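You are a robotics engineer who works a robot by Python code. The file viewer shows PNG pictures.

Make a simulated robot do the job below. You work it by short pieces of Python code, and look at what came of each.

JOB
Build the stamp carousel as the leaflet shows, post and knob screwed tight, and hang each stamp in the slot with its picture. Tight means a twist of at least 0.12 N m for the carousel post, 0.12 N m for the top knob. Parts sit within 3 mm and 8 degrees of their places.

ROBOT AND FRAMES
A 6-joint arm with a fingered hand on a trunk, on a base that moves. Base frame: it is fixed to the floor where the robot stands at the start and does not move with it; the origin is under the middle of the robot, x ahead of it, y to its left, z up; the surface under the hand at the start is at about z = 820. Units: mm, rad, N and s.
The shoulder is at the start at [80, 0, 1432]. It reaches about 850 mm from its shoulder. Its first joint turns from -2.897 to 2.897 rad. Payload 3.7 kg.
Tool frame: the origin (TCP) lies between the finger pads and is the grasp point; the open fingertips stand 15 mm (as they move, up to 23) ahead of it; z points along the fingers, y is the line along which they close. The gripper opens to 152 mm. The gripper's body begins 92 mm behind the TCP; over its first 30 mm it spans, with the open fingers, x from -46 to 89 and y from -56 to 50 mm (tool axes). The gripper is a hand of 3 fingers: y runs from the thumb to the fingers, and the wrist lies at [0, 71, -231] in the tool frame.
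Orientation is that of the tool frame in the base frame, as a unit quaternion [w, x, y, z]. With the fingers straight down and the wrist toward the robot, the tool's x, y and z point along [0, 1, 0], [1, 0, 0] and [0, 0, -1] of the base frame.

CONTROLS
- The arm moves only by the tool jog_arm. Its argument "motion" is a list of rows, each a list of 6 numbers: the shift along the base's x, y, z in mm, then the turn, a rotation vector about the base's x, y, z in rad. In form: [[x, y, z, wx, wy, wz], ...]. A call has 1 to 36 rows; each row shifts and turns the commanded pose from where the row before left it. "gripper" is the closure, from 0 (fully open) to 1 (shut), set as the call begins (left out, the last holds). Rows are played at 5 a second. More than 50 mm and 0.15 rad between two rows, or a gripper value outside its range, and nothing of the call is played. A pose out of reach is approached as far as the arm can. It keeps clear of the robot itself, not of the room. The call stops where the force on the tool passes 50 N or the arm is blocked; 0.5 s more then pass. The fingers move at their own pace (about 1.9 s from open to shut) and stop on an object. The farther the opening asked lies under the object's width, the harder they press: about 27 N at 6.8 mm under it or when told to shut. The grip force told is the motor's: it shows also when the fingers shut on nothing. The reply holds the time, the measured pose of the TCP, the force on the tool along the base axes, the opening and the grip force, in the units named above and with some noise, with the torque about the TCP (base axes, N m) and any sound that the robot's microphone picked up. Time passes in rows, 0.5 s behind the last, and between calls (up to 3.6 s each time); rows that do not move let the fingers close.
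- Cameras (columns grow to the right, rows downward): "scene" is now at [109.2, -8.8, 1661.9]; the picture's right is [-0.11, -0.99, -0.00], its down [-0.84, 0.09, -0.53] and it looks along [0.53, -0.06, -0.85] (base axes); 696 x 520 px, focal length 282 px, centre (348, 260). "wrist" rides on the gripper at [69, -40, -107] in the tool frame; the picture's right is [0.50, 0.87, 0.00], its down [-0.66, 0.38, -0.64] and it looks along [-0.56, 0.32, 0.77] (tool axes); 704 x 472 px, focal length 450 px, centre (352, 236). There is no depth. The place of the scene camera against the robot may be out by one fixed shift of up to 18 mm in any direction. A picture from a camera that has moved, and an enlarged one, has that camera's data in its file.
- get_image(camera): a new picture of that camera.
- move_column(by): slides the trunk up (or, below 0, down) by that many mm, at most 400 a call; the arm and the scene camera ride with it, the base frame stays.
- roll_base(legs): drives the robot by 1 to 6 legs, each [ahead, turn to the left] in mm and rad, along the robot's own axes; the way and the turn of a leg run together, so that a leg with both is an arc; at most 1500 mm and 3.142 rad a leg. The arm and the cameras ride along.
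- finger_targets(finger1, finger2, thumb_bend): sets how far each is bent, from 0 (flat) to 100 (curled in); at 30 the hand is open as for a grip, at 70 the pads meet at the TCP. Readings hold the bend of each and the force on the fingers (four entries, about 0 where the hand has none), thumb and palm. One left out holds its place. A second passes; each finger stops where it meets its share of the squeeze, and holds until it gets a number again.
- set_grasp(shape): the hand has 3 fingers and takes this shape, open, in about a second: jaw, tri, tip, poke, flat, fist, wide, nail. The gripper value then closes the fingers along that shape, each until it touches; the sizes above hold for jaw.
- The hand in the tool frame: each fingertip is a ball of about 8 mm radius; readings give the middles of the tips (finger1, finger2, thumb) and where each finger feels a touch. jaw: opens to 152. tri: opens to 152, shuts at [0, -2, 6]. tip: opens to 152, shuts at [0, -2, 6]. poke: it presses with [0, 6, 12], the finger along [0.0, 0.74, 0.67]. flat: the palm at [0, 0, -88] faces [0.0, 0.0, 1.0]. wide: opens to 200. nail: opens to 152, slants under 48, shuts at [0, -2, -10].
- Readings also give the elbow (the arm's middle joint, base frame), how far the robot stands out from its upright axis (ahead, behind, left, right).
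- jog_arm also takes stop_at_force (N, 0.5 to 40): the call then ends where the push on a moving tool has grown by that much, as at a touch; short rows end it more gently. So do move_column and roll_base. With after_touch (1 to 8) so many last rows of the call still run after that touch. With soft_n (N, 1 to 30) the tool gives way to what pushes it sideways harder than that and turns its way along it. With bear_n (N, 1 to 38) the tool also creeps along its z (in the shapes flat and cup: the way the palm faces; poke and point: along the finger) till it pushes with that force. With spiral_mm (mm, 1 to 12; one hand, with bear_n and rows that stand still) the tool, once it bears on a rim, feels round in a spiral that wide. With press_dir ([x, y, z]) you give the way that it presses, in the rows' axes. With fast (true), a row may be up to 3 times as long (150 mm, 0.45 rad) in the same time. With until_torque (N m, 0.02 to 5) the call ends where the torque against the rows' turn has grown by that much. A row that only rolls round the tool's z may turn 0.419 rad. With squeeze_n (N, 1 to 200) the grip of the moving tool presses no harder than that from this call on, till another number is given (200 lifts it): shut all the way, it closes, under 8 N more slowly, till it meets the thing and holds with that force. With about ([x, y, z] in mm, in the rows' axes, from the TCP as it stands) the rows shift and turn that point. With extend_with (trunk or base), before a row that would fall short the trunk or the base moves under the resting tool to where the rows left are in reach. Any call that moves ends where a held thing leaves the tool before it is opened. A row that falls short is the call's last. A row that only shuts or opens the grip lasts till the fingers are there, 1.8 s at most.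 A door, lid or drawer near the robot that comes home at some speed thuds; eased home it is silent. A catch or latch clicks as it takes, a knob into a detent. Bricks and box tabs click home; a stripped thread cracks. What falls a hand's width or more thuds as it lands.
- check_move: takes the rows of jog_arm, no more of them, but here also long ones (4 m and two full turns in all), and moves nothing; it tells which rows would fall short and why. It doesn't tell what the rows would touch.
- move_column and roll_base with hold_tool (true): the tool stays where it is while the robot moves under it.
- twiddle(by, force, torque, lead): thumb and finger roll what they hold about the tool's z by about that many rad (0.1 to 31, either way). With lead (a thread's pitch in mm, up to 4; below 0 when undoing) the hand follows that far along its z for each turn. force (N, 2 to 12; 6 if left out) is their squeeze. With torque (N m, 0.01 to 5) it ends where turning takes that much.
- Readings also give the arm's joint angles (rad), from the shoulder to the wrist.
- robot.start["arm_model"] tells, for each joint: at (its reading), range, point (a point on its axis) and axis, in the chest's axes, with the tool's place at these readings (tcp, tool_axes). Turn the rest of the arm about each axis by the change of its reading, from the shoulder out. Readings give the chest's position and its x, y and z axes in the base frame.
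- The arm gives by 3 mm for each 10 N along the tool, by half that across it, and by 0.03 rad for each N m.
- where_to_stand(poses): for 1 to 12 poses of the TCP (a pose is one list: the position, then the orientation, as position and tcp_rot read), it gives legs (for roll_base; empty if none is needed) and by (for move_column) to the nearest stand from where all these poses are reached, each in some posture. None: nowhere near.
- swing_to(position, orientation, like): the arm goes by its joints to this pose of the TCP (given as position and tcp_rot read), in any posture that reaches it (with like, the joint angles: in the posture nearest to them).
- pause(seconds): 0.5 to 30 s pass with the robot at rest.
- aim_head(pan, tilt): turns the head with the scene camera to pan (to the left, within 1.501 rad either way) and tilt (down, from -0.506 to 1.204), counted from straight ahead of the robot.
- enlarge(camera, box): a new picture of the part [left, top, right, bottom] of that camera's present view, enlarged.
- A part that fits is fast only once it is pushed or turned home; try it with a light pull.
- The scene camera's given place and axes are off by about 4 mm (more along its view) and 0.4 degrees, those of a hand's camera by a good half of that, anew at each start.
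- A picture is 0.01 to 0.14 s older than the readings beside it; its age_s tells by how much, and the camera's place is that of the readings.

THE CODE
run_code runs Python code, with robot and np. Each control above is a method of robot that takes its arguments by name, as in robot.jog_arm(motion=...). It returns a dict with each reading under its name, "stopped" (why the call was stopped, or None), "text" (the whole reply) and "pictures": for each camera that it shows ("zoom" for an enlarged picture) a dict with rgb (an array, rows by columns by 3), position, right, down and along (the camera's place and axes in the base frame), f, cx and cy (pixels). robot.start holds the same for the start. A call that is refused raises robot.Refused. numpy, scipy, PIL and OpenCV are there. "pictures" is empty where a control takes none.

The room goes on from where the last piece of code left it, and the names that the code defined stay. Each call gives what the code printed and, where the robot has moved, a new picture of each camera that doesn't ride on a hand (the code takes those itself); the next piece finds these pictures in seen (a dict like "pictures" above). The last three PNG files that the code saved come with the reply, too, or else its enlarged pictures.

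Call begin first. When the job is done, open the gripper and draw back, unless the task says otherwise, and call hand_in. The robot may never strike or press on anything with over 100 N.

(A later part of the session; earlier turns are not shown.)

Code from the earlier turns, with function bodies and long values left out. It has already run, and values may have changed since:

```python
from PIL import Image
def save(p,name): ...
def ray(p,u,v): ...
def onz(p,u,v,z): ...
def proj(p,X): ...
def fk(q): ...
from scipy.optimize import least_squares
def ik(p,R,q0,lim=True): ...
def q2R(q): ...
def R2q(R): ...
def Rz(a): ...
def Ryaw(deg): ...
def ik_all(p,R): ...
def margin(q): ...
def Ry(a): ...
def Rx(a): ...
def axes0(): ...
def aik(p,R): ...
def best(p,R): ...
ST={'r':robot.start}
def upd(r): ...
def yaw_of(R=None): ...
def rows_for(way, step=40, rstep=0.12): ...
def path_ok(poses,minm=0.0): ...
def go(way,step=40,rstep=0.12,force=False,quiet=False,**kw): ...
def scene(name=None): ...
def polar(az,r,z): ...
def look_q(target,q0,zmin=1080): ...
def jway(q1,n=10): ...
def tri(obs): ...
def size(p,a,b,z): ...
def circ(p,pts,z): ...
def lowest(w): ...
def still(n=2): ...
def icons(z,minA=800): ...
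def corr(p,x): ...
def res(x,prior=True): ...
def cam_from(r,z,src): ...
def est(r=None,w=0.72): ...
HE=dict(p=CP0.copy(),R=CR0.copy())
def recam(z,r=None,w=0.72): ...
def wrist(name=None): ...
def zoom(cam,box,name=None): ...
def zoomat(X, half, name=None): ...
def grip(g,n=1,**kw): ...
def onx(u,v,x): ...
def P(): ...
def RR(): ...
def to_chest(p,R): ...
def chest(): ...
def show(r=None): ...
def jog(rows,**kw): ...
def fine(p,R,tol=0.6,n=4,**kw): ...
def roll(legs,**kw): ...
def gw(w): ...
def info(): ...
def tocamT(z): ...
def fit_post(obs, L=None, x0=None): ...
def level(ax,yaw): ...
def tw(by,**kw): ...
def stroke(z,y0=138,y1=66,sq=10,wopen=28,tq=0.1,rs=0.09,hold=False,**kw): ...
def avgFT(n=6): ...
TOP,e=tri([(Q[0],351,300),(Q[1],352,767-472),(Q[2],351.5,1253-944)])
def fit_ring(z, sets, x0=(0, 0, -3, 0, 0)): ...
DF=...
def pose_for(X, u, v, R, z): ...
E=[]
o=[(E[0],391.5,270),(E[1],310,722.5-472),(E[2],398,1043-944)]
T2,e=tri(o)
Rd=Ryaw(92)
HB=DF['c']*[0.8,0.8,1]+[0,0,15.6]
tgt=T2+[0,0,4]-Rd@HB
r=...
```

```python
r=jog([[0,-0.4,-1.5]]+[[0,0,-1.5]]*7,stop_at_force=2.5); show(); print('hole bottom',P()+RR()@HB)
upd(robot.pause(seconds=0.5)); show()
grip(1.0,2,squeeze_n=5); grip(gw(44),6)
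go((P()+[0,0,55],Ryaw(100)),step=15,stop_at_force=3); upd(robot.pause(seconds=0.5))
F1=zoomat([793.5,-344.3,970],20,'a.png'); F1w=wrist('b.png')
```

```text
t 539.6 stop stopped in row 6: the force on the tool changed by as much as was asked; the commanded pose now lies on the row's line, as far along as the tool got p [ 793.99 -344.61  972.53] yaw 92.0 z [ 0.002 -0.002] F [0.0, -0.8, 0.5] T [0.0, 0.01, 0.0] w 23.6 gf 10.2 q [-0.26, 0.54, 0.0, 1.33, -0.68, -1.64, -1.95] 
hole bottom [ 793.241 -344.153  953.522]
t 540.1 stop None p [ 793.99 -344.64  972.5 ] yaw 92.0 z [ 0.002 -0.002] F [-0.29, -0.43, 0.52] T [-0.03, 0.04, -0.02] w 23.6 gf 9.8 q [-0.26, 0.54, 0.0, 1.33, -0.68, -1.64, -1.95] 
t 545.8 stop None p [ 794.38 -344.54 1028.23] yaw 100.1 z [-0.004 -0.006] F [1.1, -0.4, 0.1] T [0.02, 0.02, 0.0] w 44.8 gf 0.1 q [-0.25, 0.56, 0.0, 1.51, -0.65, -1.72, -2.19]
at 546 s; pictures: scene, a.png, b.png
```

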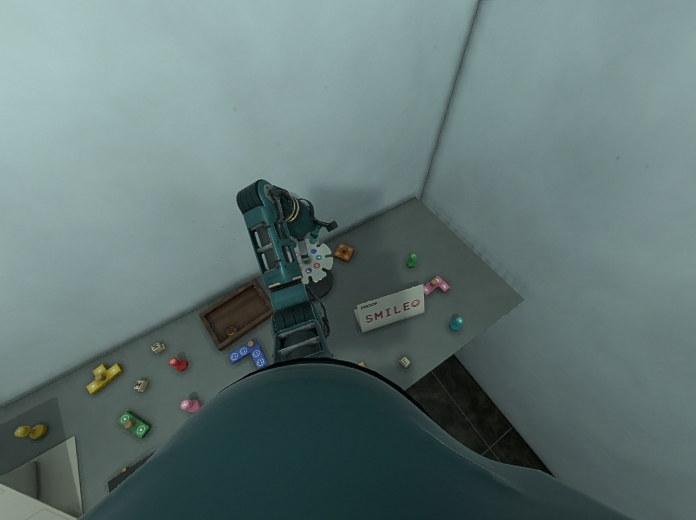

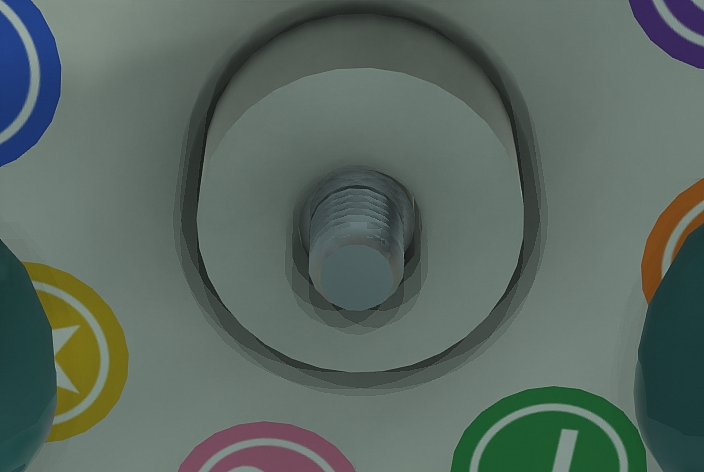

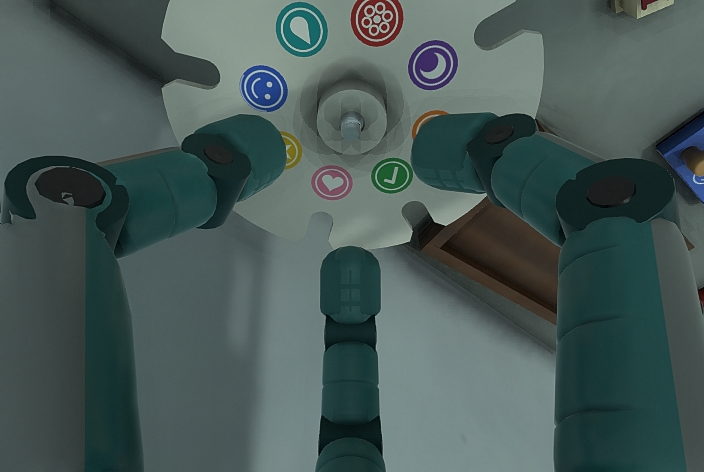

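```python
print(onz(F1,357.5,277,978.5),circ(F1,[(197,220),(524,220),(360,68),(360,372),(243,112),(475,112)],968.7))
go((np.array([770,-360,1040]),Ryaw(110)))
roll([[-320,0]])
N=[]
for pos,yaw in (([466,-289,905],135),([466,-289,885],85),([466,-289,880],110)):
    go((np.array(pos,float),Ryaw(yaw)),stop_at_force=5); upd(robot.pause(seconds=0.5)); N.append(zoomat([466.6,-289,838],24))
Image.fromarray(np.vstack([s['rgb'] for s in N])).save('a.png')
```

```text
[ 792.782 -344.088  978.5  ] (array([ 792.896, -343.708]), np.float64(14.005126276095082), np.float64(0.08574798831460129))
t 547.2 stop None p [ 769.64 -360.   1039.14] yaw 109.8 z [0.002 0.001] F [0.2, 0.2, 0.1] T [0.03, -0.01, 0.01] w 44.8 gf 0.2 q [-0.19, 0.49, 0.0, 1.69, -0.55, -1.7, -2.41] 
base [-17.5, 7.9, -0.474] None [611.0, 268.0, 304.0, 304.0]
t 556.3 stop None p [ 465.95 -290.15  905.78] yaw 134.8 z [-0.003  0.   ] F [0.7, -0.3, -0.6] T [0.01, -0.04, 0.01] w 44.8 gf 0.1 q [0.05, 0.37, 0.0, 1.37, -0.19, -1.07, -2.85] 
t 558.9 stop None p [ 467.6  -288.53  885.15] yaw 85.0 z [ 0.008 -0.006] F [0.8, -0.2, 0.8] T [0.01, 0.01, -0.04] w 44.8 gf 0.0 q [-0.05, 0.51, 0.0, 1.06, -0.67, -1.35, -1.82] 
t 560.7 stop None p [ 466.5  -288.65  879.83] yaw 110.3 z [-0.005  0.003] F [-0.6, 0.2, -0.6] T [0.0, -0.02, 0.01] w 44.8 gf 0.0 q [-0.01, 0.43, 0.0, 1.18, -0.51, -1.12, -2.28]
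at 561 s; pictures: scene, a.png
```

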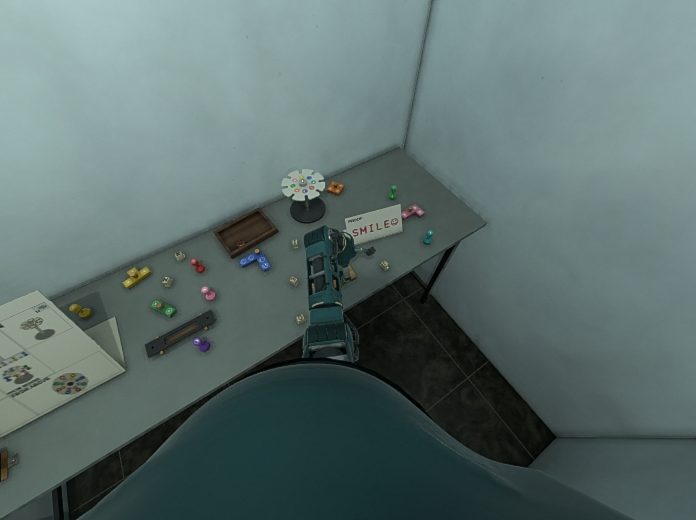

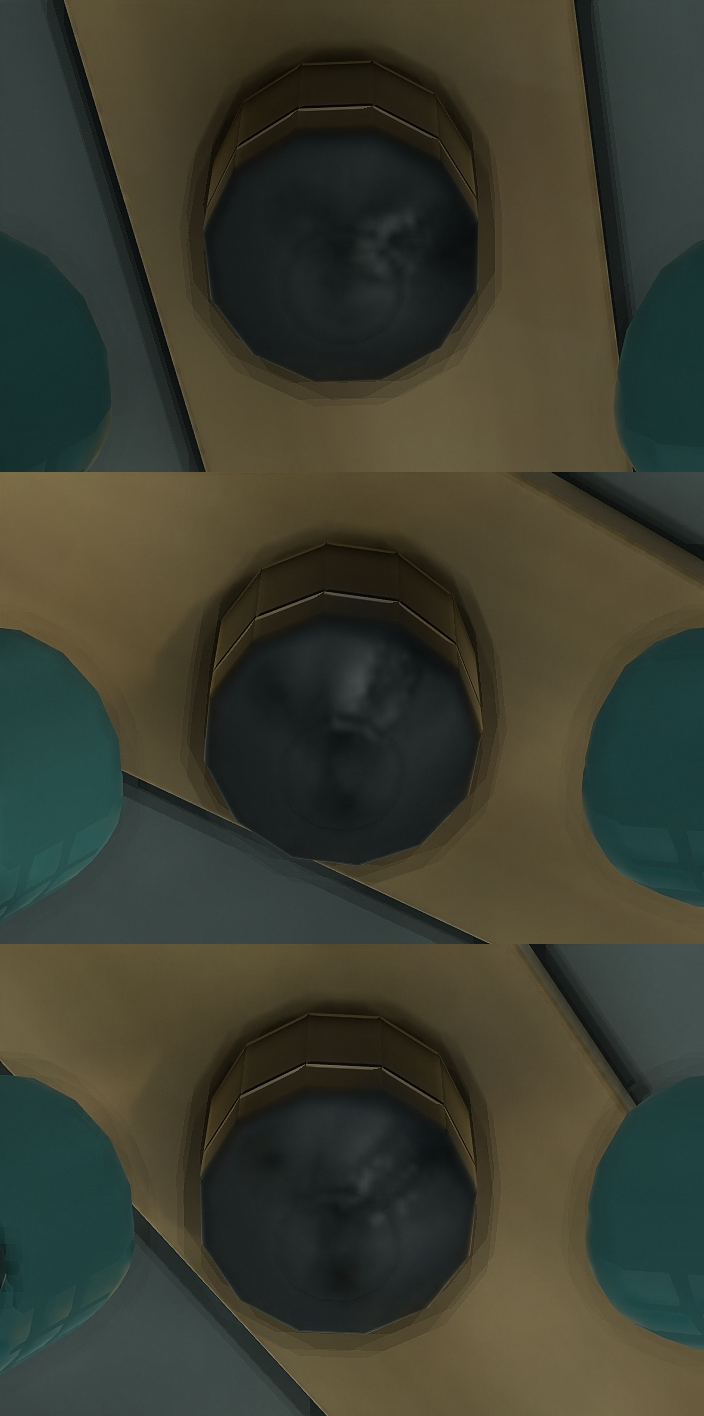

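```python
def fit_circle_multi(views,x0):
    def f(x): return np.array([np.linalg.norm(onz(p,u,v,x[2])[:2]-x[:2])-x[3] for p,pts in views for u,v in pts])
    s=least_squares(f,x0); return s.x.round(2),round(float(np.sqrt(np.mean(s.fun**2))),2)
def sh(pts,dy): return [(u,v-dy) for u,v in pts]
print('bottom',fit_circle_multi([(N[0],[(243,97),(302,63),(372,61),(436,92),(472,140)]),(N[1],sh([(222,612),(261,570),(326,544),(397,552),(455,596)],472)),(N[2],sh([(212,1094),(246,1046),(308,1013),(380,1017),(442,1052),(470,1098)],944))],[466,-289,828,14]))
print('mid',fit_circle_multi([(N[0],[(238,146),(299,108),(373,105),(438,137)]),(N[1],sh([(255,619),(324,591),(399,601),(457,643)],472)),(N[2],sh([(240,1097),(306,1064),(382,1067),(444,1100)],944))],[466,-289,835,14]))
print('top',fit_circle_multi([(N[0],[(204,230),(212,298),(254,355),(315,381),(380,380),(442,348),(477,288),(478,222)]),(N[1],sh([(205,762),(234,820),(292,857),(360,865),(422,847),(467,795),(482,732)],472)),(N[2],sh([(201,1188),(203,1247),(240,1306),(298,1331),(366,1333),(428,1309),(470,1256),(476,1197)],944))],[466,-289,843,14]))
print('cap',tri([(N[0],345,290),(N[1],346,777-472),(N[2],340,1248-944)]))
for u,v in sh([(246,1046),(308,1013),(380,1017),(442,1052)],944):
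    d=onz(N[2],u,v,828)[:2]-[466,-289]; print(np.degrees(np.arctan2(d[1],d[0]))%30)
```

```text
bottom (array([ 467.58, -289.7 ,  829.51,   14.48]), 0.25)
mid (array([ 467.5 , -289.71,  841.46,   14.58]), 0.21)
top (array([ 467.53, -289.8 ,  845.44,   13.79]), 0.31)
cap (array([ 467.436, -289.358,  850.638]), [0.37, 0.32, 0.38])
10.317503271779813
11.003524856325654
9.645492463166903
5.445255178119027
at 561 s; pictures: none, as the robot has not moved
```

```python
KC=np.array([467.5,-289.75])
a=[np.degrees(np.arctan2(*(onz(N[2],u,v,829.5)[:2]-KC)[::-1]))%30 for u,v in sh([(246,1046),(308,1013),(380,1017),(442,1052)],944)]; print(a)
yk=105+np.mean(a); print(yk); Rk=Ryaw(yk)
grip(gw(39),5)
go((np.array([*KC,853]),Rk),step=10,stop_at_force=3); print(fine([*KC,850],Rk,tol=0.6))
r=jog([[0,0,-1.3]]*4+[[0]*6],stop_at_force=2); show(); info()
grip(1.0,8,squeeze_n=6); grip(1.0,4,squeeze_n=11); show(); info()
KG=dict(p=P(),R=RR()); K1=zoom('wrist',[270,125,435,235],'a.png')
r=jog([[0,0,2]]*8+[[0,0,5]]*3+[[0]*6]*3); show(); info()
K2=zoom('wrist',[270,125,435,235],'b.png'); wrist('c.png')
```

```text
[np.float64(2.5563548804450846), np.float64(3.2658416739753875), np.float64(3.9675118757402004), np.float64(4.013253730788421)]
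108.45074054023728
t 564.2 stop None p [ 466.15 -290.29  852.96] yaw 108.4 z [-0.004 -0.003] F [0.3, -0.6, 0.5] T [0.01, 0.0, 0.02] w 39.0 gf 0.0 q [-0.02, 0.45, 0.0, 1.04, -0.56, -1.04, -2.17] 
[ 0.188  0.144 -0.166]
t 566.4 stop None p [ 467.35 -290.54  844.37] yaw 108.4 z [-0.002 -0.003] F [0.3, -0.8, -0.2] T [-0.03, 0.01, 0.0] w 39.0 gf 0.0 q [-0.02, 0.46, 0.0, 0.99, -0.58, -1.0, -2.14] 
{'bend': [60.0, 60.0, 60.0], 'finger forces': [0.0, 0.1, 0.0, 0.0, 0.1, 0.0], 'fingertips': [[23.8, 13.8, 5.6], [-23.3, 12.4, 6.3], [-0.7, -27.4, 6.1]]}
t 569.9 stop None p [ 467.46 -290.61  844.56] yaw 108.4 z [-0.002 -0.003] F [0.05, 0.18, 0.0] T [0.02, 0.0, -0.06] w 23.3 gf 7.6 q [-0.02, 0.46, 0.0, 0.99, -0.58, -1.0, -2.14] 
{'mean force': [0.05, 0.18, 0.0], 'bend': [64.0, 64.0, 64.0], 'finger forces': [6.4, 7.0, 0.0, 0.1, 6.6, 0.1], 'fingertips': [[16.7, 10.0, 4.9], [-17.0, 10.0, 5.5], [0.5, -19.0, 6.2]], 'touch': [[12.3, 6.7, 3.3], [-11.9, 7.3, 5.5], [0.6, -13.4, 5.2]]}
t 573.2 stop None p [ 466.87 -290.28  875.17] yaw 108.3 z [0.004 0.006] F [-0.13, 0.02, -0.24] T [0.0, 0.01, 0.01] w 23.1 gf 7.6 q [-0.01, 0.43, 0.0, 1.16, -0.52, -1.12, -2.23] 
{'mean force': [-0.13, 0.02, -0.24], 'bend': [64.0, 64.0, 64.0], 'finger forces': [6.1, 7.2, 0.1, 0.1, 6.6, 0.0], 'fingertips': [[17.1, 9.7, 5.8], [-17.0, 10.0, 5.5], [0.5, -19.0, 6.2]], 'touch': [[12.2, 7.9, 5.7], [-12.3, 6.9, 4.5], [0.5, -12.1, 5.4]]}
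at 573 s; pictures: scene, a.png, b.png, c.png
```

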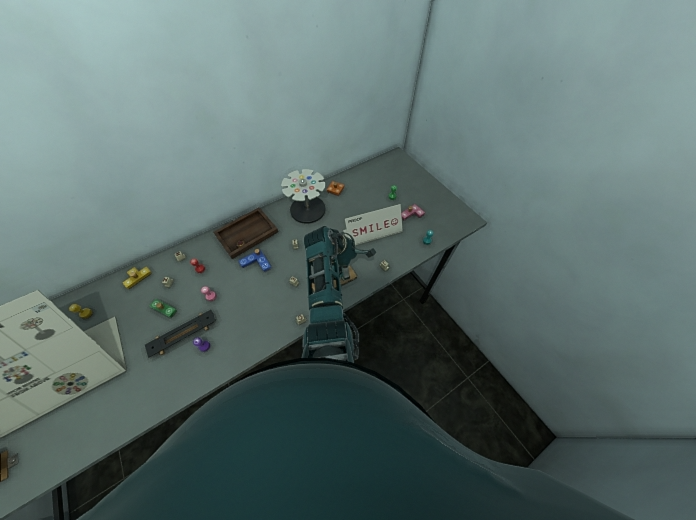

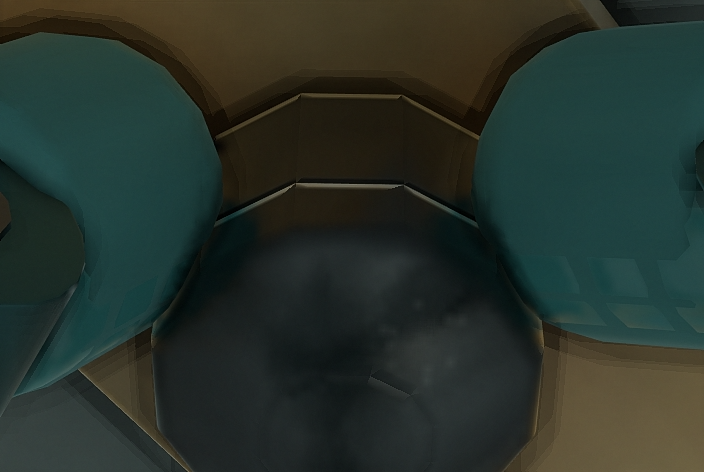

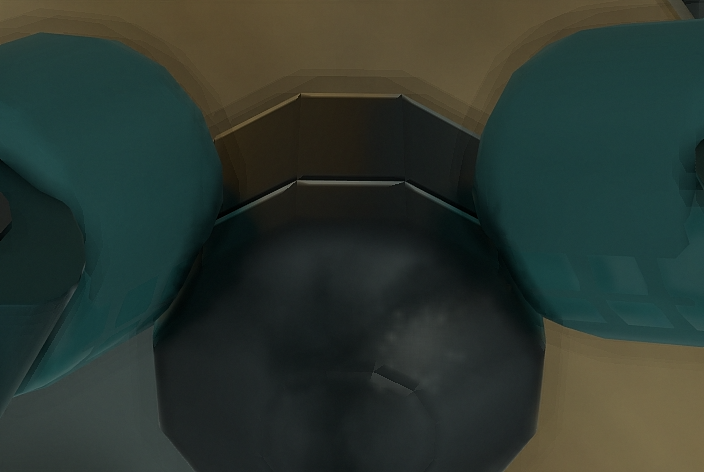

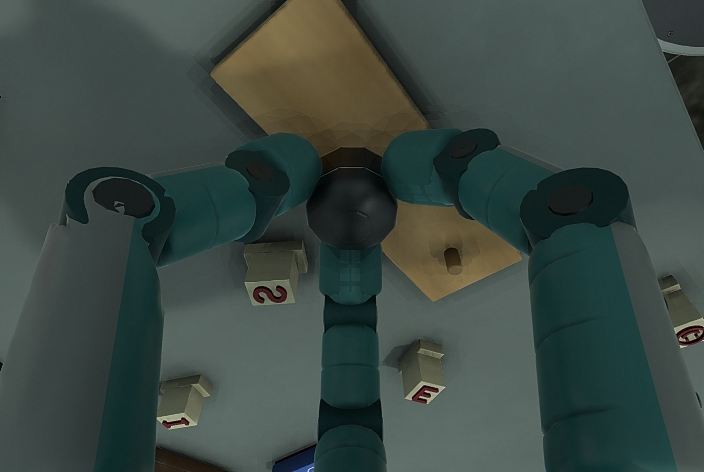

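```python
def knob_in_hand(z,b,m,zb=15.1):
    cam=tocamT(z); out=[]
    for pts,zz in ((b,zb),(m,zb-11.95)):
        A,B=[onz(cam,u,v,zz) for u,v in pts]; mid=(A+B)/2; t=(B-A); L=np.linalg.norm(t); t/=L; n=np.array([-t[1],t[0],0])
        if n@(mid-HE['p'])<0: n=-n
        out.append(mid+n*14.5*np.cos(np.pi/12)); print('edge',round(L,2),out[-1].round(2))
    return out
print(KG['R'].T@(np.array([*KC,829.5])-KG['p']))
knob_in_hand(K1,[(301,94),(402,95)],[(296,184),(405,185)])
o=knob_in_hand(K2,[(300,94),(401,95)],[(296,181),(405,182)]); KB=o[0]
go((np.array([470,-250,1030]),Ryaw(115)),step=20)
roll([[320,0]]); show()
go((np.array([805,-325,1015]),Ryaw(120)),step=15); upd(robot.pause(seconds=0.5)); info()
A2=zoomat([793.5,-345,972],20,'a.png'); wrist('b.png')
```

```text
[-0.35   0.838 15.062]
edge 7.25 [ 0.45  1.11 15.1 ]
edge 7.31 [0.25 1.12 3.15]
edge 7.25 [ 0.41  1.05 15.1 ]
edge 7.3 [0.46 1.   3.15]
t 575.5 stop None p [ 469.92 -250.85 1030.57] yaw 115.3 z [-0.001 -0.002] F [-0.6, 0.3, -0.4] T [0.03, 0.02, -0.01] w 23.1 gf 7.5 q [-0.09, 0.46, 0.0, 1.72, -0.45, -1.62, -2.55] 
base [262.7, -137.4, -0.475] None [610.0, 268.0, 304.0, 304.0]
t 578.2 stop None p [ 751.12 -395.83 1031.25] yaw 115.3 z [ 0.003 -0.004] F [0.0, -1.0, 0.2] T [-0.01, -0.01, -0.03] w 23.5 gf 8.3 q [-0.09, 0.46, 0.0, 1.72, -0.45, -1.61, -2.55] 
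t 580.1 stop None p [ 805.39 -326.1  1015.58] yaw 120.1 z [-0.    -0.003] F [-0.3, 0.2, -0.3] T [0.01, 0.0, 0.02] w 23.5 gf 7.6 q [-0.27, 0.51, 0.0, 1.55, -0.5, -1.56, -2.43] 
{'mean force': [0.0, -0.24, -0.23], 'bend': [64.0, 64.0, 64.0], 'finger forces': [6.5, 7.5, 0.0, 0.0, 7.4, 0.0], 'fingertips': [[16.8, 11.4, 5.0], [-17.0, 10.0, 5.5], [0.5, -19.0, 6.2]], 'touch': [[11.9, 7.6, 4.1], [-12.0, 7.7, 5.7], [0.2, -12.8, 5.2]]}
at 581 s; pictures: scene, a.png, b.png
```

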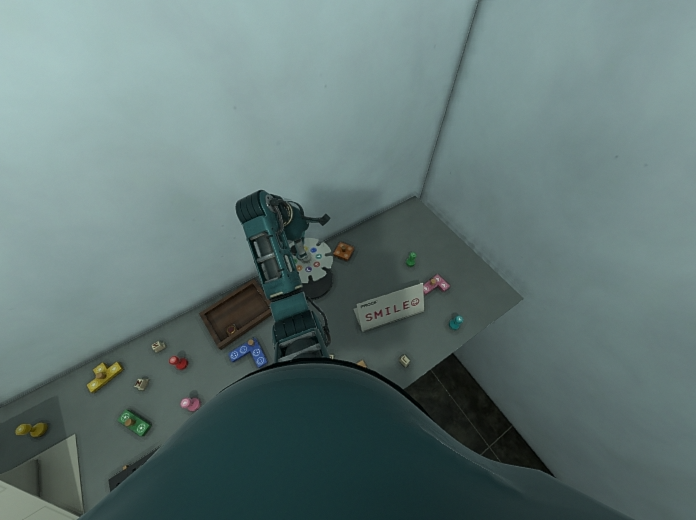

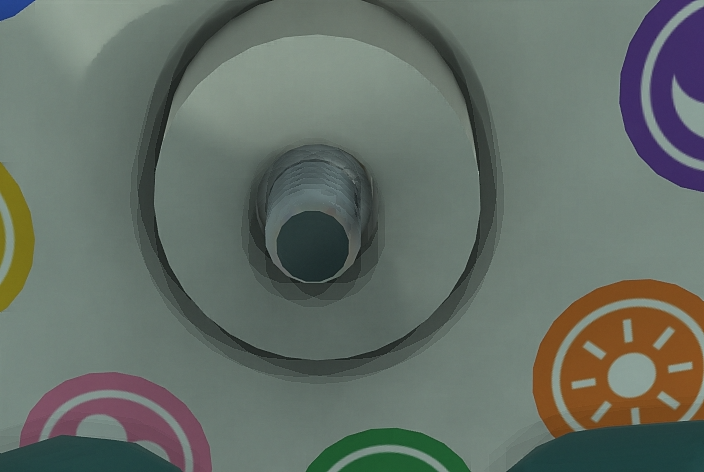

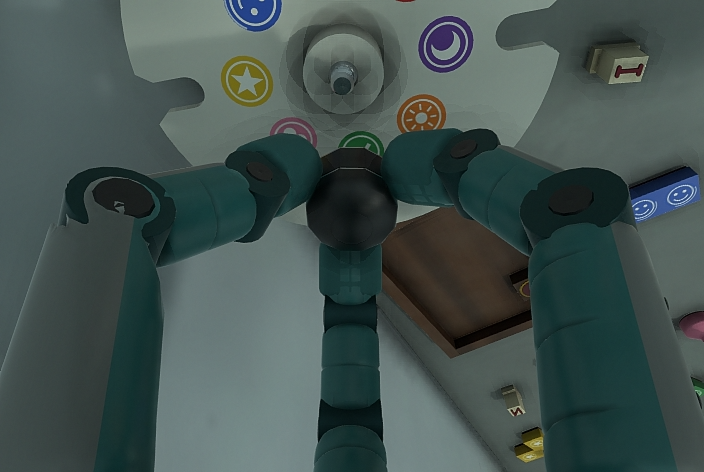

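```python
T3=onz(A2,313,246,978.5); c=circ(A2,[(155,197),(481,197),(318,35),(318,360),(203,82),(433,82),(203,312),(433,312)],968.7); print(T3,c)
KB=np.array([0.2,0.9,15.3]); Rk=Ryaw(135); tgt=T3+[0,0,3]-Rk@KB
go((tgt+[0,0,8],Rk),step=10); print(fine(tgt,Rk,tol=0.45,n=6)); upd(robot.pause(seconds=0.5)); show()
K3=zoom('wrist',[270,110,435,220],'a.png')
r=jog([[0,0,-1]]*12,stop_at_force=2.5); show(); print(P()+RR()@KB)
upd(robot.pause(seconds=0.5)); show(); K4=zoom('wrist',[270,110,435,220],'b.png')
```

```text
[ 795.322 -348.029  978.5  ] (array([ 795.311, -347.527]), np.float64(14.00059724709015), np.float64(0.11028476968273893))
t 581.7 stop None p [ 794.53 -347.07 1004.69] yaw 134.8 z [-0.003 -0.002] F [-0.6, -0.3, -0.2] T [0.04, -0.01, 0.02] w 23.5 gf 7.8 q [-0.19, 0.46, 0.0, 1.61, -0.32, -1.44, -2.7] 
[ 0.061  0.905 -0.498]
t 587.6 stop None p [ 796.07 -349.43  997.3 ] yaw 135.0 z [-0.004 -0.005] F [-0.03, 0.24, -0.31] T [-0.04, 0.03, -0.01] w 23.4 gf 9.0 q [-0.18, 0.46, 0.0, 1.58, -0.32, -1.41, -2.7] 
t 589.7 stop stopped in row 8: the force on the tool changed by as much as was asked; the commanded pose now lies on the row's line, as far along as the tool got p [ 796.91 -347.83  990.48] yaw 135.1 z [-0.004 -0.004] F [-0.8, 0.3, -1.9] T [0.01, 0.0, -0.01] w 23.3 gf 10.2 q [-0.19, 0.45, 0.0, 1.56, -0.32, -1.39, -2.69] 
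[ 796.068 -347.392  975.177]
t 590.2 stop None p [ 796.91 -347.83  990.45] yaw 135.1 z [-0.004 -0.004] F [0.24, -0.49, -1.92] T [0.05, -0.04, -0.01] w 23.2 gf 11.6 q [-0.19, 0.45, 0.0, 1.56, -0.32, -1.39, -2.69]
at 590 s; pictures: scene, a.png, b.png
```

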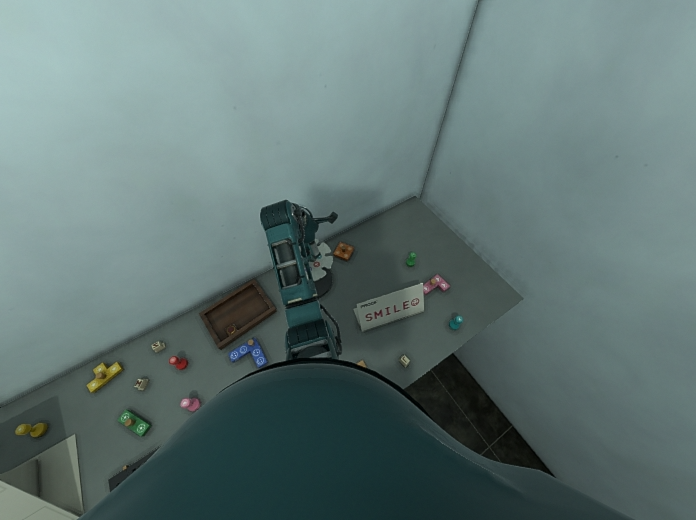

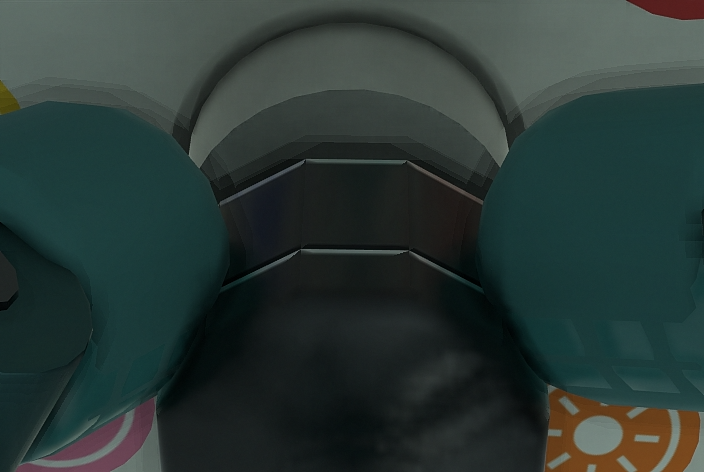

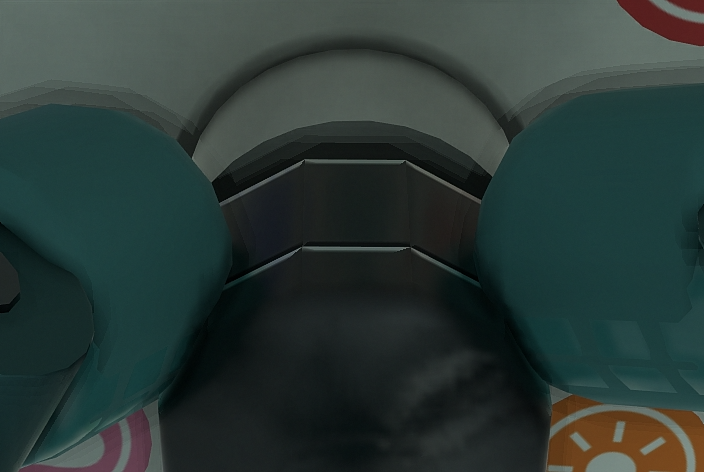

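```python
r=jog([[0,0,0,0,0,-0.08]]*14,bear_n=1.5,until_torque=0.1); show(); print(P()+RR()@KB)
grip(gw(36),4); show(); upd(robot.pause(seconds=0.5))
K5=zoom('wrist',[250,110,455,260],'a.png')
```

```text
t 593.5 stop None p [ 796.25 -348.99  989.12] yaw 70.7 z [-0.004  0.004] F [0.0, 0.8, 1.0] T [-0.03, -0.05, 0.02] w 23.1 gf 11.0 q [-0.26, 0.66, 0.0, 1.18, -0.72, -1.85, -1.66] 
[ 796.302 -348.023  973.819]
t 595.3 stop None p [ 796.44 -348.25  989.  ] yaw 70.8 z [-0.004  0.004] F [-0.11, -0.3, 0.71] T [0.01, 0.02, 0.0] w 35.7 gf 0.0 q [-0.26, 0.66, 0.0, 1.18, -0.72, -1.85, -1.66]
at 596 s; pictures: scene, a.png
```

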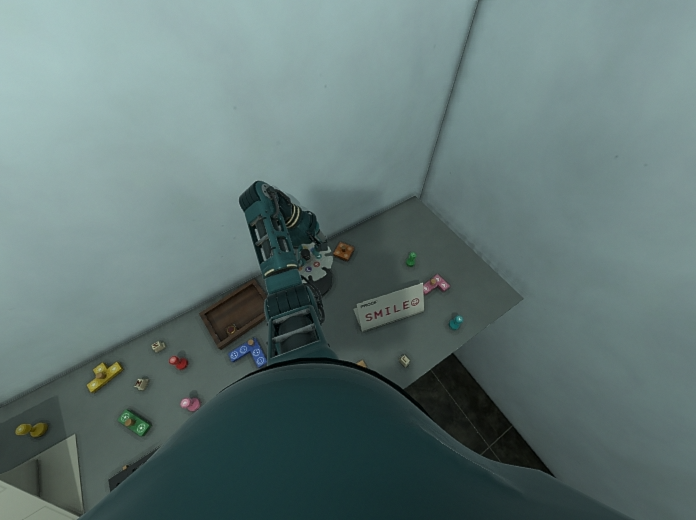

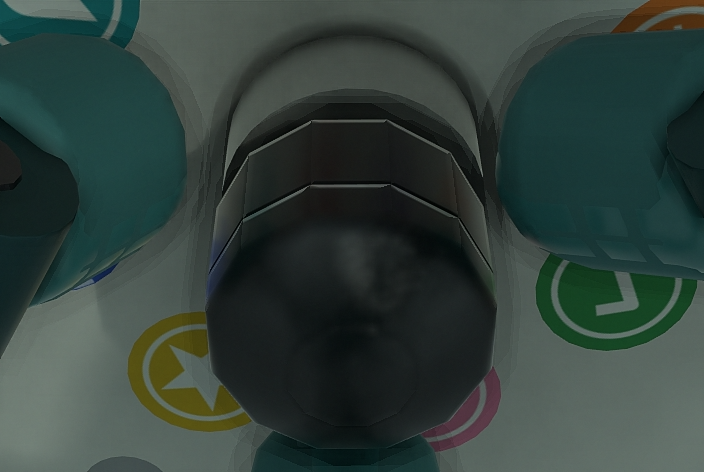

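```python
print(circ(K5,[(312,120),(387,120),(248,155),(451,154),(217,213)],974.8),onz(K5,351,377,996.5))
AXP=np.array([795.7,-348.0])
for i in range(12):
    r=stroke(989.8-0.21*i,y0=131,y1=71,sq=8,wopen=36,tq=0.09,rs=0.105)
    if r['stopped']: break
show(); K5=zoom('wrist',[250,110,455,260],'a.png')
```

```text
(array([ 795.596, -347.163]), np.float64(13.750753818412509), np.float64(0.021124922586466255)) [ 796.738 -346.954  996.5  ]
turned 60 T [-0.04, -0.03, 0.03] F [2.2, -1.4, 0.4] w 22.9 gf 7.6 [ 795.3 -348.   987.9] None
turned 60 T [-0.01, 0.01, 0.03] F [-0.5, -0.6, -0.4] w 23.6 gf 8.0 [ 795.3 -348.9  989.5] None
turned 60 T [-0.01, -0.01, 0.02] F [1.1, -0.5, -1.4] w 23.5 gf 7.9 [ 795.  -347.1  989. ] None
turned 60 T [0.0, 0.02, 0.04] F [-0.3, 0.5, -0.5] w 22.3 gf 5.1 [ 795.4 -347.5  988.1] None
turned 60 T [0.01, 0.0, 0.01] F [1.9, 1.3, 0.0] w 23.5 gf 8.5 [ 795.2 -347.9  988.3] None
turned 60 T [-0.03, 0.01, 0.0] F [0.8, -0.1, -0.2] w 24.7 gf 5.7 [ 795.6 -348.3  988.4] None
turned 60 T [0.01, 0.04, 0.07] F [-2.3, 1.7, 0.4] w 23.9 gf 8.0 [ 795.5 -348.4  987.6] None
turned 60 T [-0.03, 0.0, 0.06] F [2.8, -1.7, 0.3] w 25.7 gf 8.6 [ 794.6 -347.7  987.2] None
turned 60 T [0.01, 0.0, -0.01] F [-0.5, 1.2, -0.8] w 25.1 gf 5.6 [ 795.6 -348.1  988. ] None
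turned 60 T [-0.01, 0.0, 0.05] F [-0.4, 0.2, 1.1] w 24.7 gf 5.5 [ 796.4 -348.3  986.8] None
turned 60 T [0.01, 0.05, 0.03] F [-1.1, 0.2, 0.7] w 23.9 gf 7.8 [ 795.3 -347.7  986.8] None
turned 60 T [-0.02, -0.02, 0.02] F [0.5, -0.5, 0.5] w 24.8 gf 5.4 [ 795.4 -348.1  984.4] None
t 691.1 stop None p [ 795.54 -348.13  986.14] yaw 70.8 z [0.002 0.002] F [0.04, 0.11, -0.9] T [-0.01, -0.01, 0.01] w 35.8 gf 0.0 q [-0.26, 0.65, 0.0, 1.19, -0.72, -1.85, -1.66]
at 691 s; pictures: scene, a.png
```

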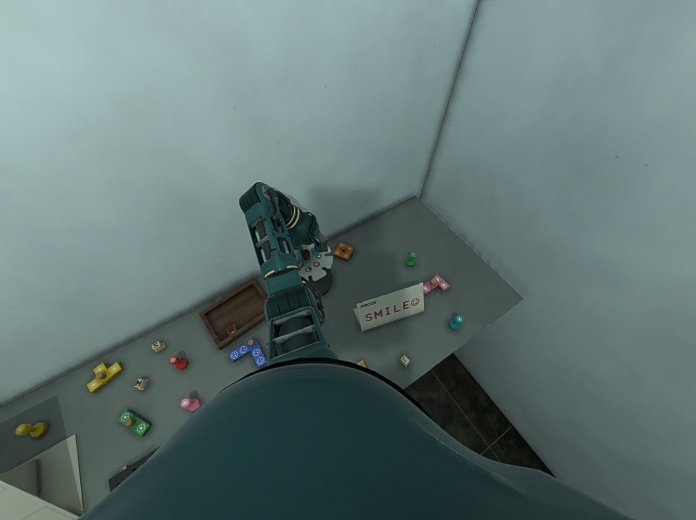

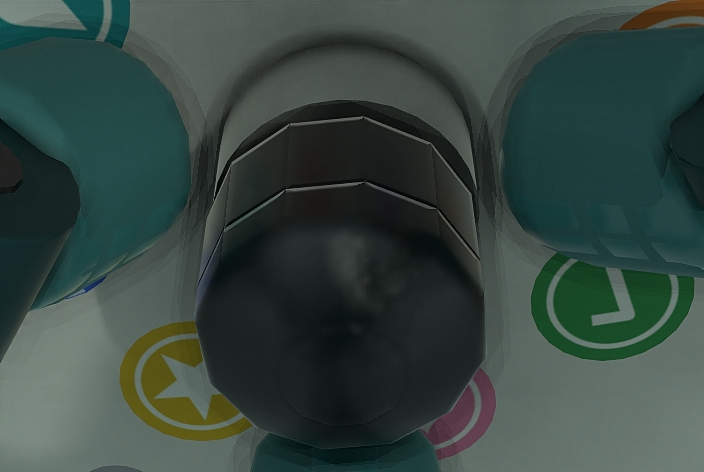

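```python
for i in range(20):
    r=stroke(max(984.3,987.3-0.21*i),y0=131,y1=71,sq=8,wopen=36,tq=0.1,rs=0.105)
    if r['stopped']: break
show(); print(avgFT(4)); K5=zoom('wrist',[250,110,455,260],'a.png')
```

```text
turned 60 T [-0.04, 0.0, 0.02] F [0.9, -1.0, -0.3] w 24.1 gf 5.6 [ 795.4 -346.8  986.5] None
turned 60 T [0.0, -0.02, 0.04] F [1.4, 1.5, 0.1] w 23.2 gf 7.7 [ 795.4 -347.6  986.3] None
turned 60 T [-0.04, 0.01, 0.03] F [-1.4, -0.4, -0.2] w 23.9 gf 6.9 [ 795.3 -348.1  985.8] None
turned 60 T [-0.02, 0.0, 0.03] F [-1.7, 0.1, 0.0] w 23.2 gf 8.1 [ 795.3 -348.3  986.3] None
turned 60 T [-0.03, 0.02, 0.07] F [-0.5, 0.4, 0.4] w 23.7 gf 5.9 [ 795.5 -347.7  986.7] None
turned 60 T [0.02, 0.01, 0.03] F [0.0, -0.8, 0.1] w 24.1 gf 6.7 [ 795.7 -348.2  985.2] None
turned 60 T [-0.07, 0.03, 0.01] F [-0.3, -0.1, -0.7] w 23.9 gf 5.7 [ 795.8 -347.9  985.6] None
turned 60 T [-0.01, -0.02, 0.01] F [3.5, 0.1, 0.6] w 25.0 gf 8.6 [ 794.8 -347.2  985.5] None
turned 60 T [-0.01, -0.02, 0.03] F [-0.2, -0.5, 0.5] w 24.4 gf 5.6 [ 796.6 -347.9  985.9] None
turned 60 T [0.0, 0.0, 0.02] F [2.6, 2.5, -0.4] w 23.4 gf 8.2 [ 794.5 -348.3  985.1] None
turned 53 T [-0.01, 0.01, 0.1] F [-0.6, 0.0, 0.4] w 23.9 gf 7.7 [ 796.2 -349.   985.4] stopped in row 10: the torque grew by the amount asked; the commanded pose is now the measured one
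t 775.1 stop stopped in row 10: the torque grew by the amount asked; the commanded pose is now the measured one p [ 796.21 -348.97  985.41] yaw 77.7 z [0.005 0.   ] F [-0.6, 0.0, 0.4] T [-0.01, 0.01, 0.1] w 23.9 gf 7.7 q [-0.26, 0.62, 0.0, 1.24, -0.72, -1.78, -1.76] 
(array([-0.97 ,  0.195,  0.12 ]), array([0.015, 0.005, 0.108]))
at 777 s; pictures: scene, a.png
```

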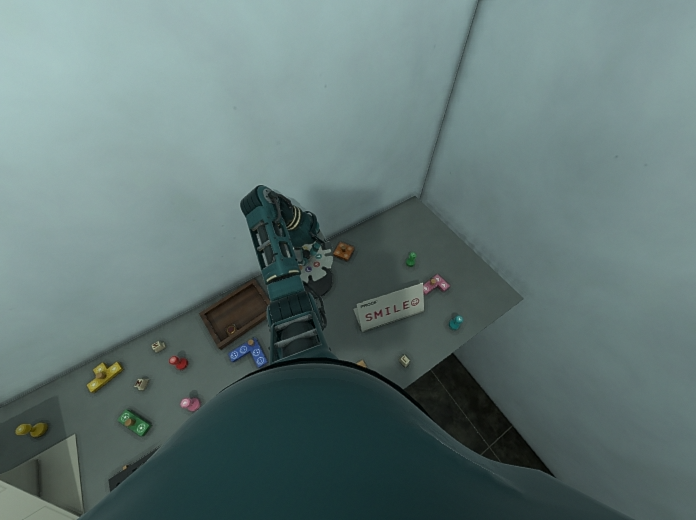

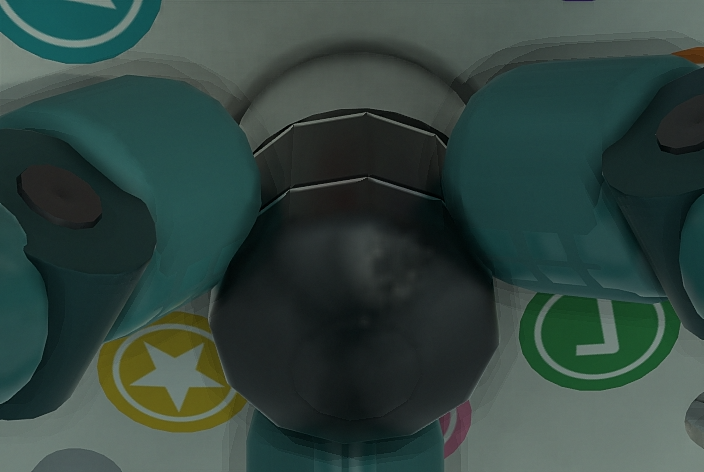

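```python
grip(gw(36),4)
go((np.array([*AXP,985]),Ryaw(118)),rstep=0.14); print(fine([*AXP,985],Ryaw(118)))
print('free',avgFT(6))
grip(1.0,8,squeeze_n=16); print('gripped',avgFT(3),ST['r']['grip_force'],ST['r']['grip_width'])
K6=zoom('wrist',[200,60,505,265])
for i in range(20):
    r=jog([[0,0,0,0,0,-0.017]]*2); F,T=avgFT(5); print('%.1f'%yaw_of(),F,T,ST['r']['grip_force'])
    if T[2]>0.2: break
K7=zoom('wrist',[200,60,505,265]); Image.fromarray(np.vstack([K6['rgb'],K7['rgb']])).save('a.png')
```

```text
t 780.5 stop None p [ 796.32 -348.76  986.17] yaw 118.1 z [ 0.    -0.005] F [0.4, 0.2, -0.9] T [0.0, -0.02, -0.05] w 36.1 gf 0.0 q [-0.22, 0.48, 0.0, 1.5, -0.5, -1.47, -2.4] 
[0.267 0.273 0.012]
free (array([-0.01 , -0.21 , -0.047]), array([-0.002, -0.005,  0.013]))
gripped (array([-0.107,  0.843,  0.227]), array([0.013, 0.007, 0.013])) 15.7 23.8
116.2 [ 1.596  0.708 -0.162] [ 0.032 -0.026  0.068] 16.3
114.3 [ 1.212 -0.894  0.022] [ 0.012 -0.016  0.15 ] 16.5
112.5 [ 0.98  -0.948 -0.37 ] [ 0.018 -0.018  0.182] 16.4
110.7 [ 0.496 -1.162 -2.322] [ 0.    -0.008  0.18 ] 16.1
108.6 [ 1.362 -0.464 -0.364] [ 0.026 -0.018  0.204] 16.0
at 808 s; pictures: scene, a.png
```

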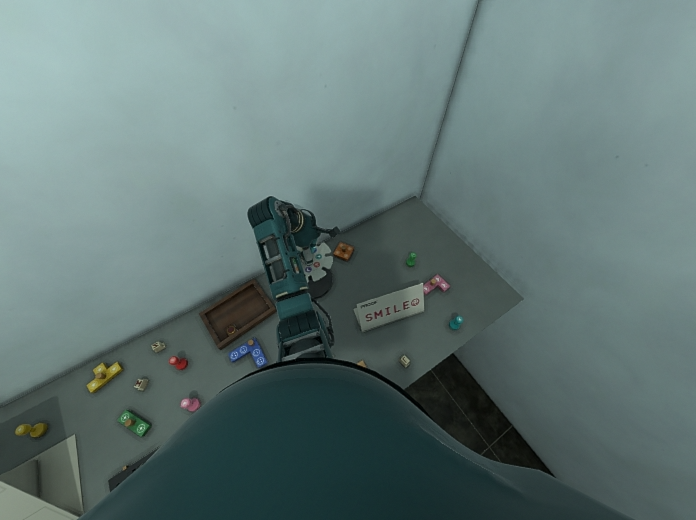

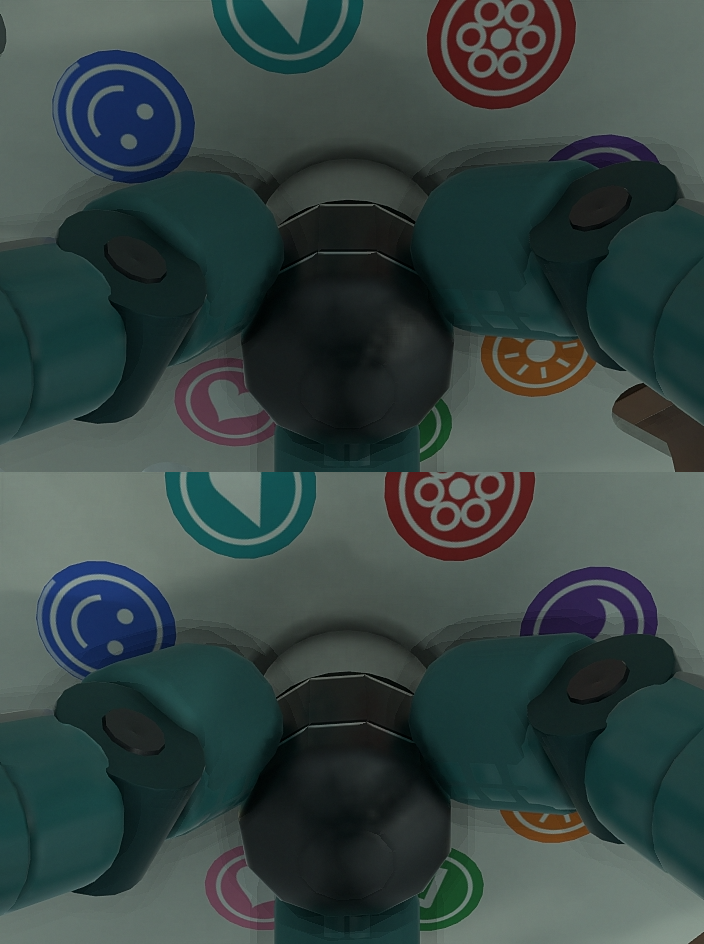

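```python
print(avgFT(6))
jog([[0,0,0,0,0,0.025]]*2); grip(1.0,2,squeeze_n=6); grip(gw(46),5); show()
go((np.array([*AXP,1040]),Ryaw(110)),step=20,stop_at_force=4)
go((np.array([770,-378,1050]),Ryaw(110))); upd(robot.pause(seconds=0.5))
C1=zoomat([*AXP,957],60,'a.png')
def SH():
    c,C=chest(); return (c+C@np.array([80,0,0]))
def azim(p): d=np.array(p)[:2]-SH()[:2]; return np.degrees(np.arctan2(d[1],d[0]))
def rad(p): return np.linalg.norm(np.array(p)[:2]-SH()[:2])
def arc_to(p2,rel=132,n=None):
    # waypoints in polar coordinates round the shoulder
    p1=P(); a1,a2=azim(p1),azim(p2); r1,r2=rad(p1),rad(p2); rel1=(yaw_of()-a1+180)%360-180
    n=n or max(1,int(np.ceil(max(abs(a2-a1)/12,abs(rel-rel1)/30)))); w=[]
    for k in range(1,n+1):
        t=k/n; a=a1+(a2-a1)*t; r_=r1+(r2-r1)*t
        w.append((np.array([SH()[0]+r_*np.cos(np.radians(a)),SH()[1]+r_*np.sin(np.radians(a)),p1[2]+(p2[2]-p1[2])*t]),Ryaw(a+rel1+(rel-rel1)*t)))
    return w
go(arc_to([400,-625,1030]))
go((np.array([365,-628,925]),RR())); upd(robot.pause(seconds=0.5))
S_1=zoomat([418,-632,848],38,'b.png'); wrist('c.png')
```

```text
(array([ 1.11 , -0.707, -0.248]), array([ 0.055, -0.002,  0.175]))
t 815.7 stop None p [ 795.28 -349.19  984.85] yaw 111.1 z [ 0.003 -0.002] F [0.34, 0.18, -0.51] T [0.0, -0.02, -0.01] w 47.0 gf 0.0 q [-0.23, 0.5, 0.0, 1.47, -0.56, -1.52, -2.28] 
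t 818.3 stop None p [ 795.59 -346.48 1038.75] yaw 110.2 z [-0.002  0.002] F [-0.5, 0.4, -0.7] T [0.02, -0.02, 0.0] w 47.0 gf 0.1 q [-0.24, 0.56, 0.0, 1.57, -0.56, -1.68, -2.36] 
t 819.3 stop None p [ 770.46 -378.91 1050.67] yaw 110.2 z [-0.003  0.004] F [0.1, 0.6, -0.7] T [0.0, 0.02, 0.01] w 47.0 gf 0.0 q [-0.15, 0.53, 0.0, 1.67, -0.53, -1.7, -2.46] 
t 823.3 stop None p [ 399.26 -622.52 1032.08] yaw 50.2 z [ 0.001 -0.004] F [-0.7, -0.1, -0.1] T [0.04, 0.01, 0.04] w 47.0 gf 0.1 q [0.82, 0.44, 0.0, 1.76, -0.56, -1.72, -2.4] 
t 824.4 stop None p [ 363.33 -630.06  922.09] yaw 50.2 z [ 0.    -0.004] F [-0.2, 0.7, 0.9] T [-0.01, 0.0, 0.0] w 47.2 gf 0.0 q [0.91, 0.34, 0.0, 1.49, -0.53, -1.36, -2.27]
at 825 s; pictures: scene, a.png, b.png, c.png
```

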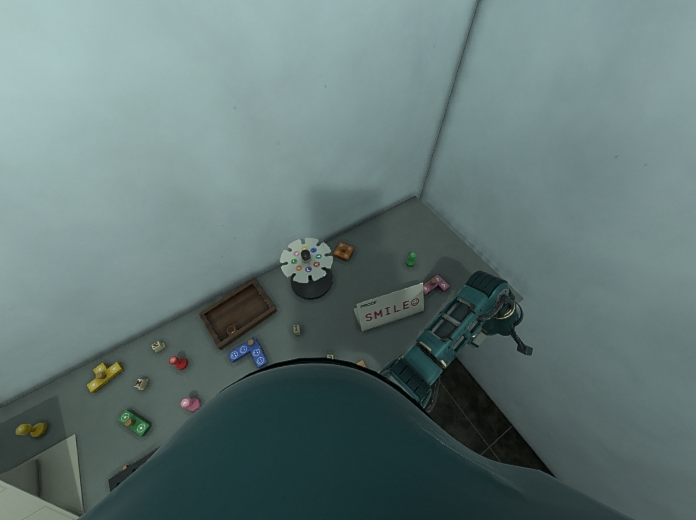

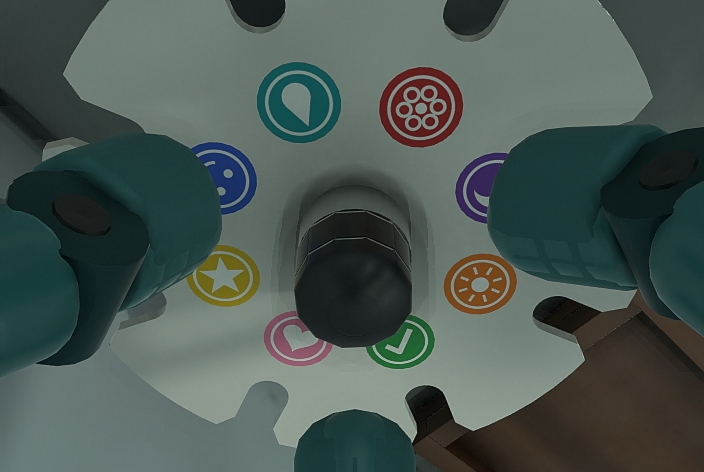

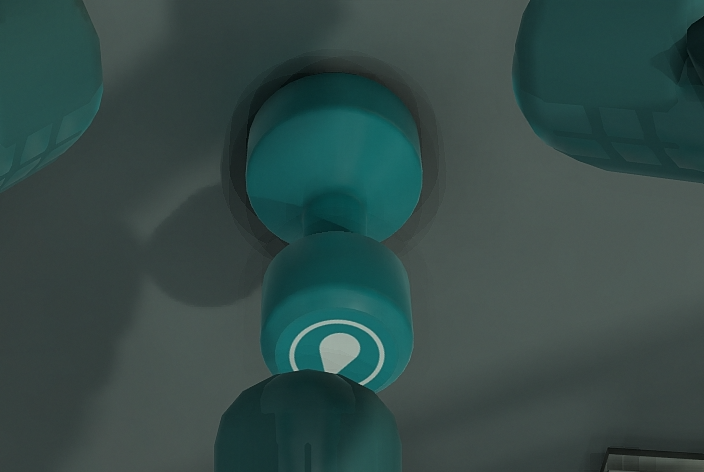

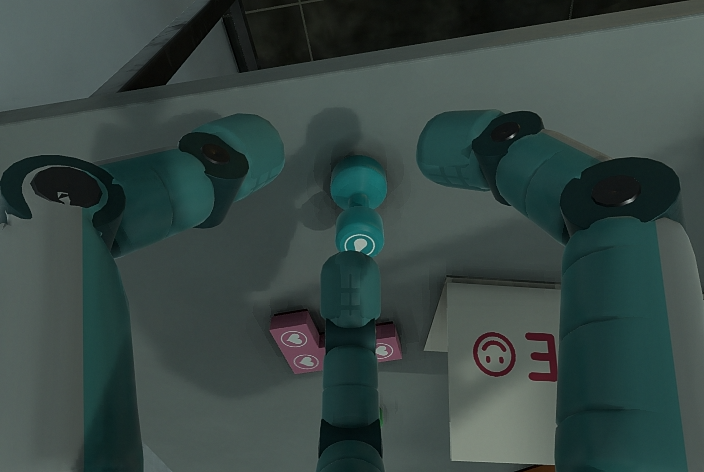

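```python
go((np.array([300,-650,880]),Ryaw(48)),stop_at_force=5); upd(robot.pause(seconds=0.5))
S_2=zoomat([418,-632,848],34,'a.png')
go([(np.array([330,-645,930]),Ryaw(48)),(np.array([410,-628,930]),Ryaw(72))]); upd(robot.pause(seconds=0.5)); S_3=zoomat([418,-632,865],25)
go((np.array([415,-630,925]),Ryaw(25))); upd(robot.pause(seconds=0.5)); S_4=zoomat([418,-632,865],25)
Image.fromarray(np.vstack([S_3['rgb'],S_4['rgb']])).save('b.png')
```

```text
t 828.5 stop None p [ 301.21 -648.82  880.75] yaw 47.7 z [ 0.003 -0.001] F [0.3, -0.6, -0.4] T [-0.01, 0.0, -0.04] w 47.2 gf 0.2 q [1.06, 0.38, 0.0, 1.26, -0.51, -1.15, -2.28] 
t 830.7 stop None p [ 409.14 -628.27  929.25] yaw 72.0 z [-0.002  0.004] F [-0.2, -0.5, -0.4] T [0.01, -0.01, -0.02] w 47.2 gf 0.0 q [0.85, 0.32, 0.0, 1.55, -0.37, -1.27, -2.58] 
t 832.9 stop None p [ 414.21 -629.82  924.33] yaw 24.7 z [ 0.002 -0.001] F [0.4, -0.1, -0.2] T [0.0, 0.0, -0.03] w 47.2 gf 0.0 q [0.77, 0.47, 0.0, 1.28, -0.7, -1.64, -1.76]
at 833 s; pictures: scene, a.png, b.png
```

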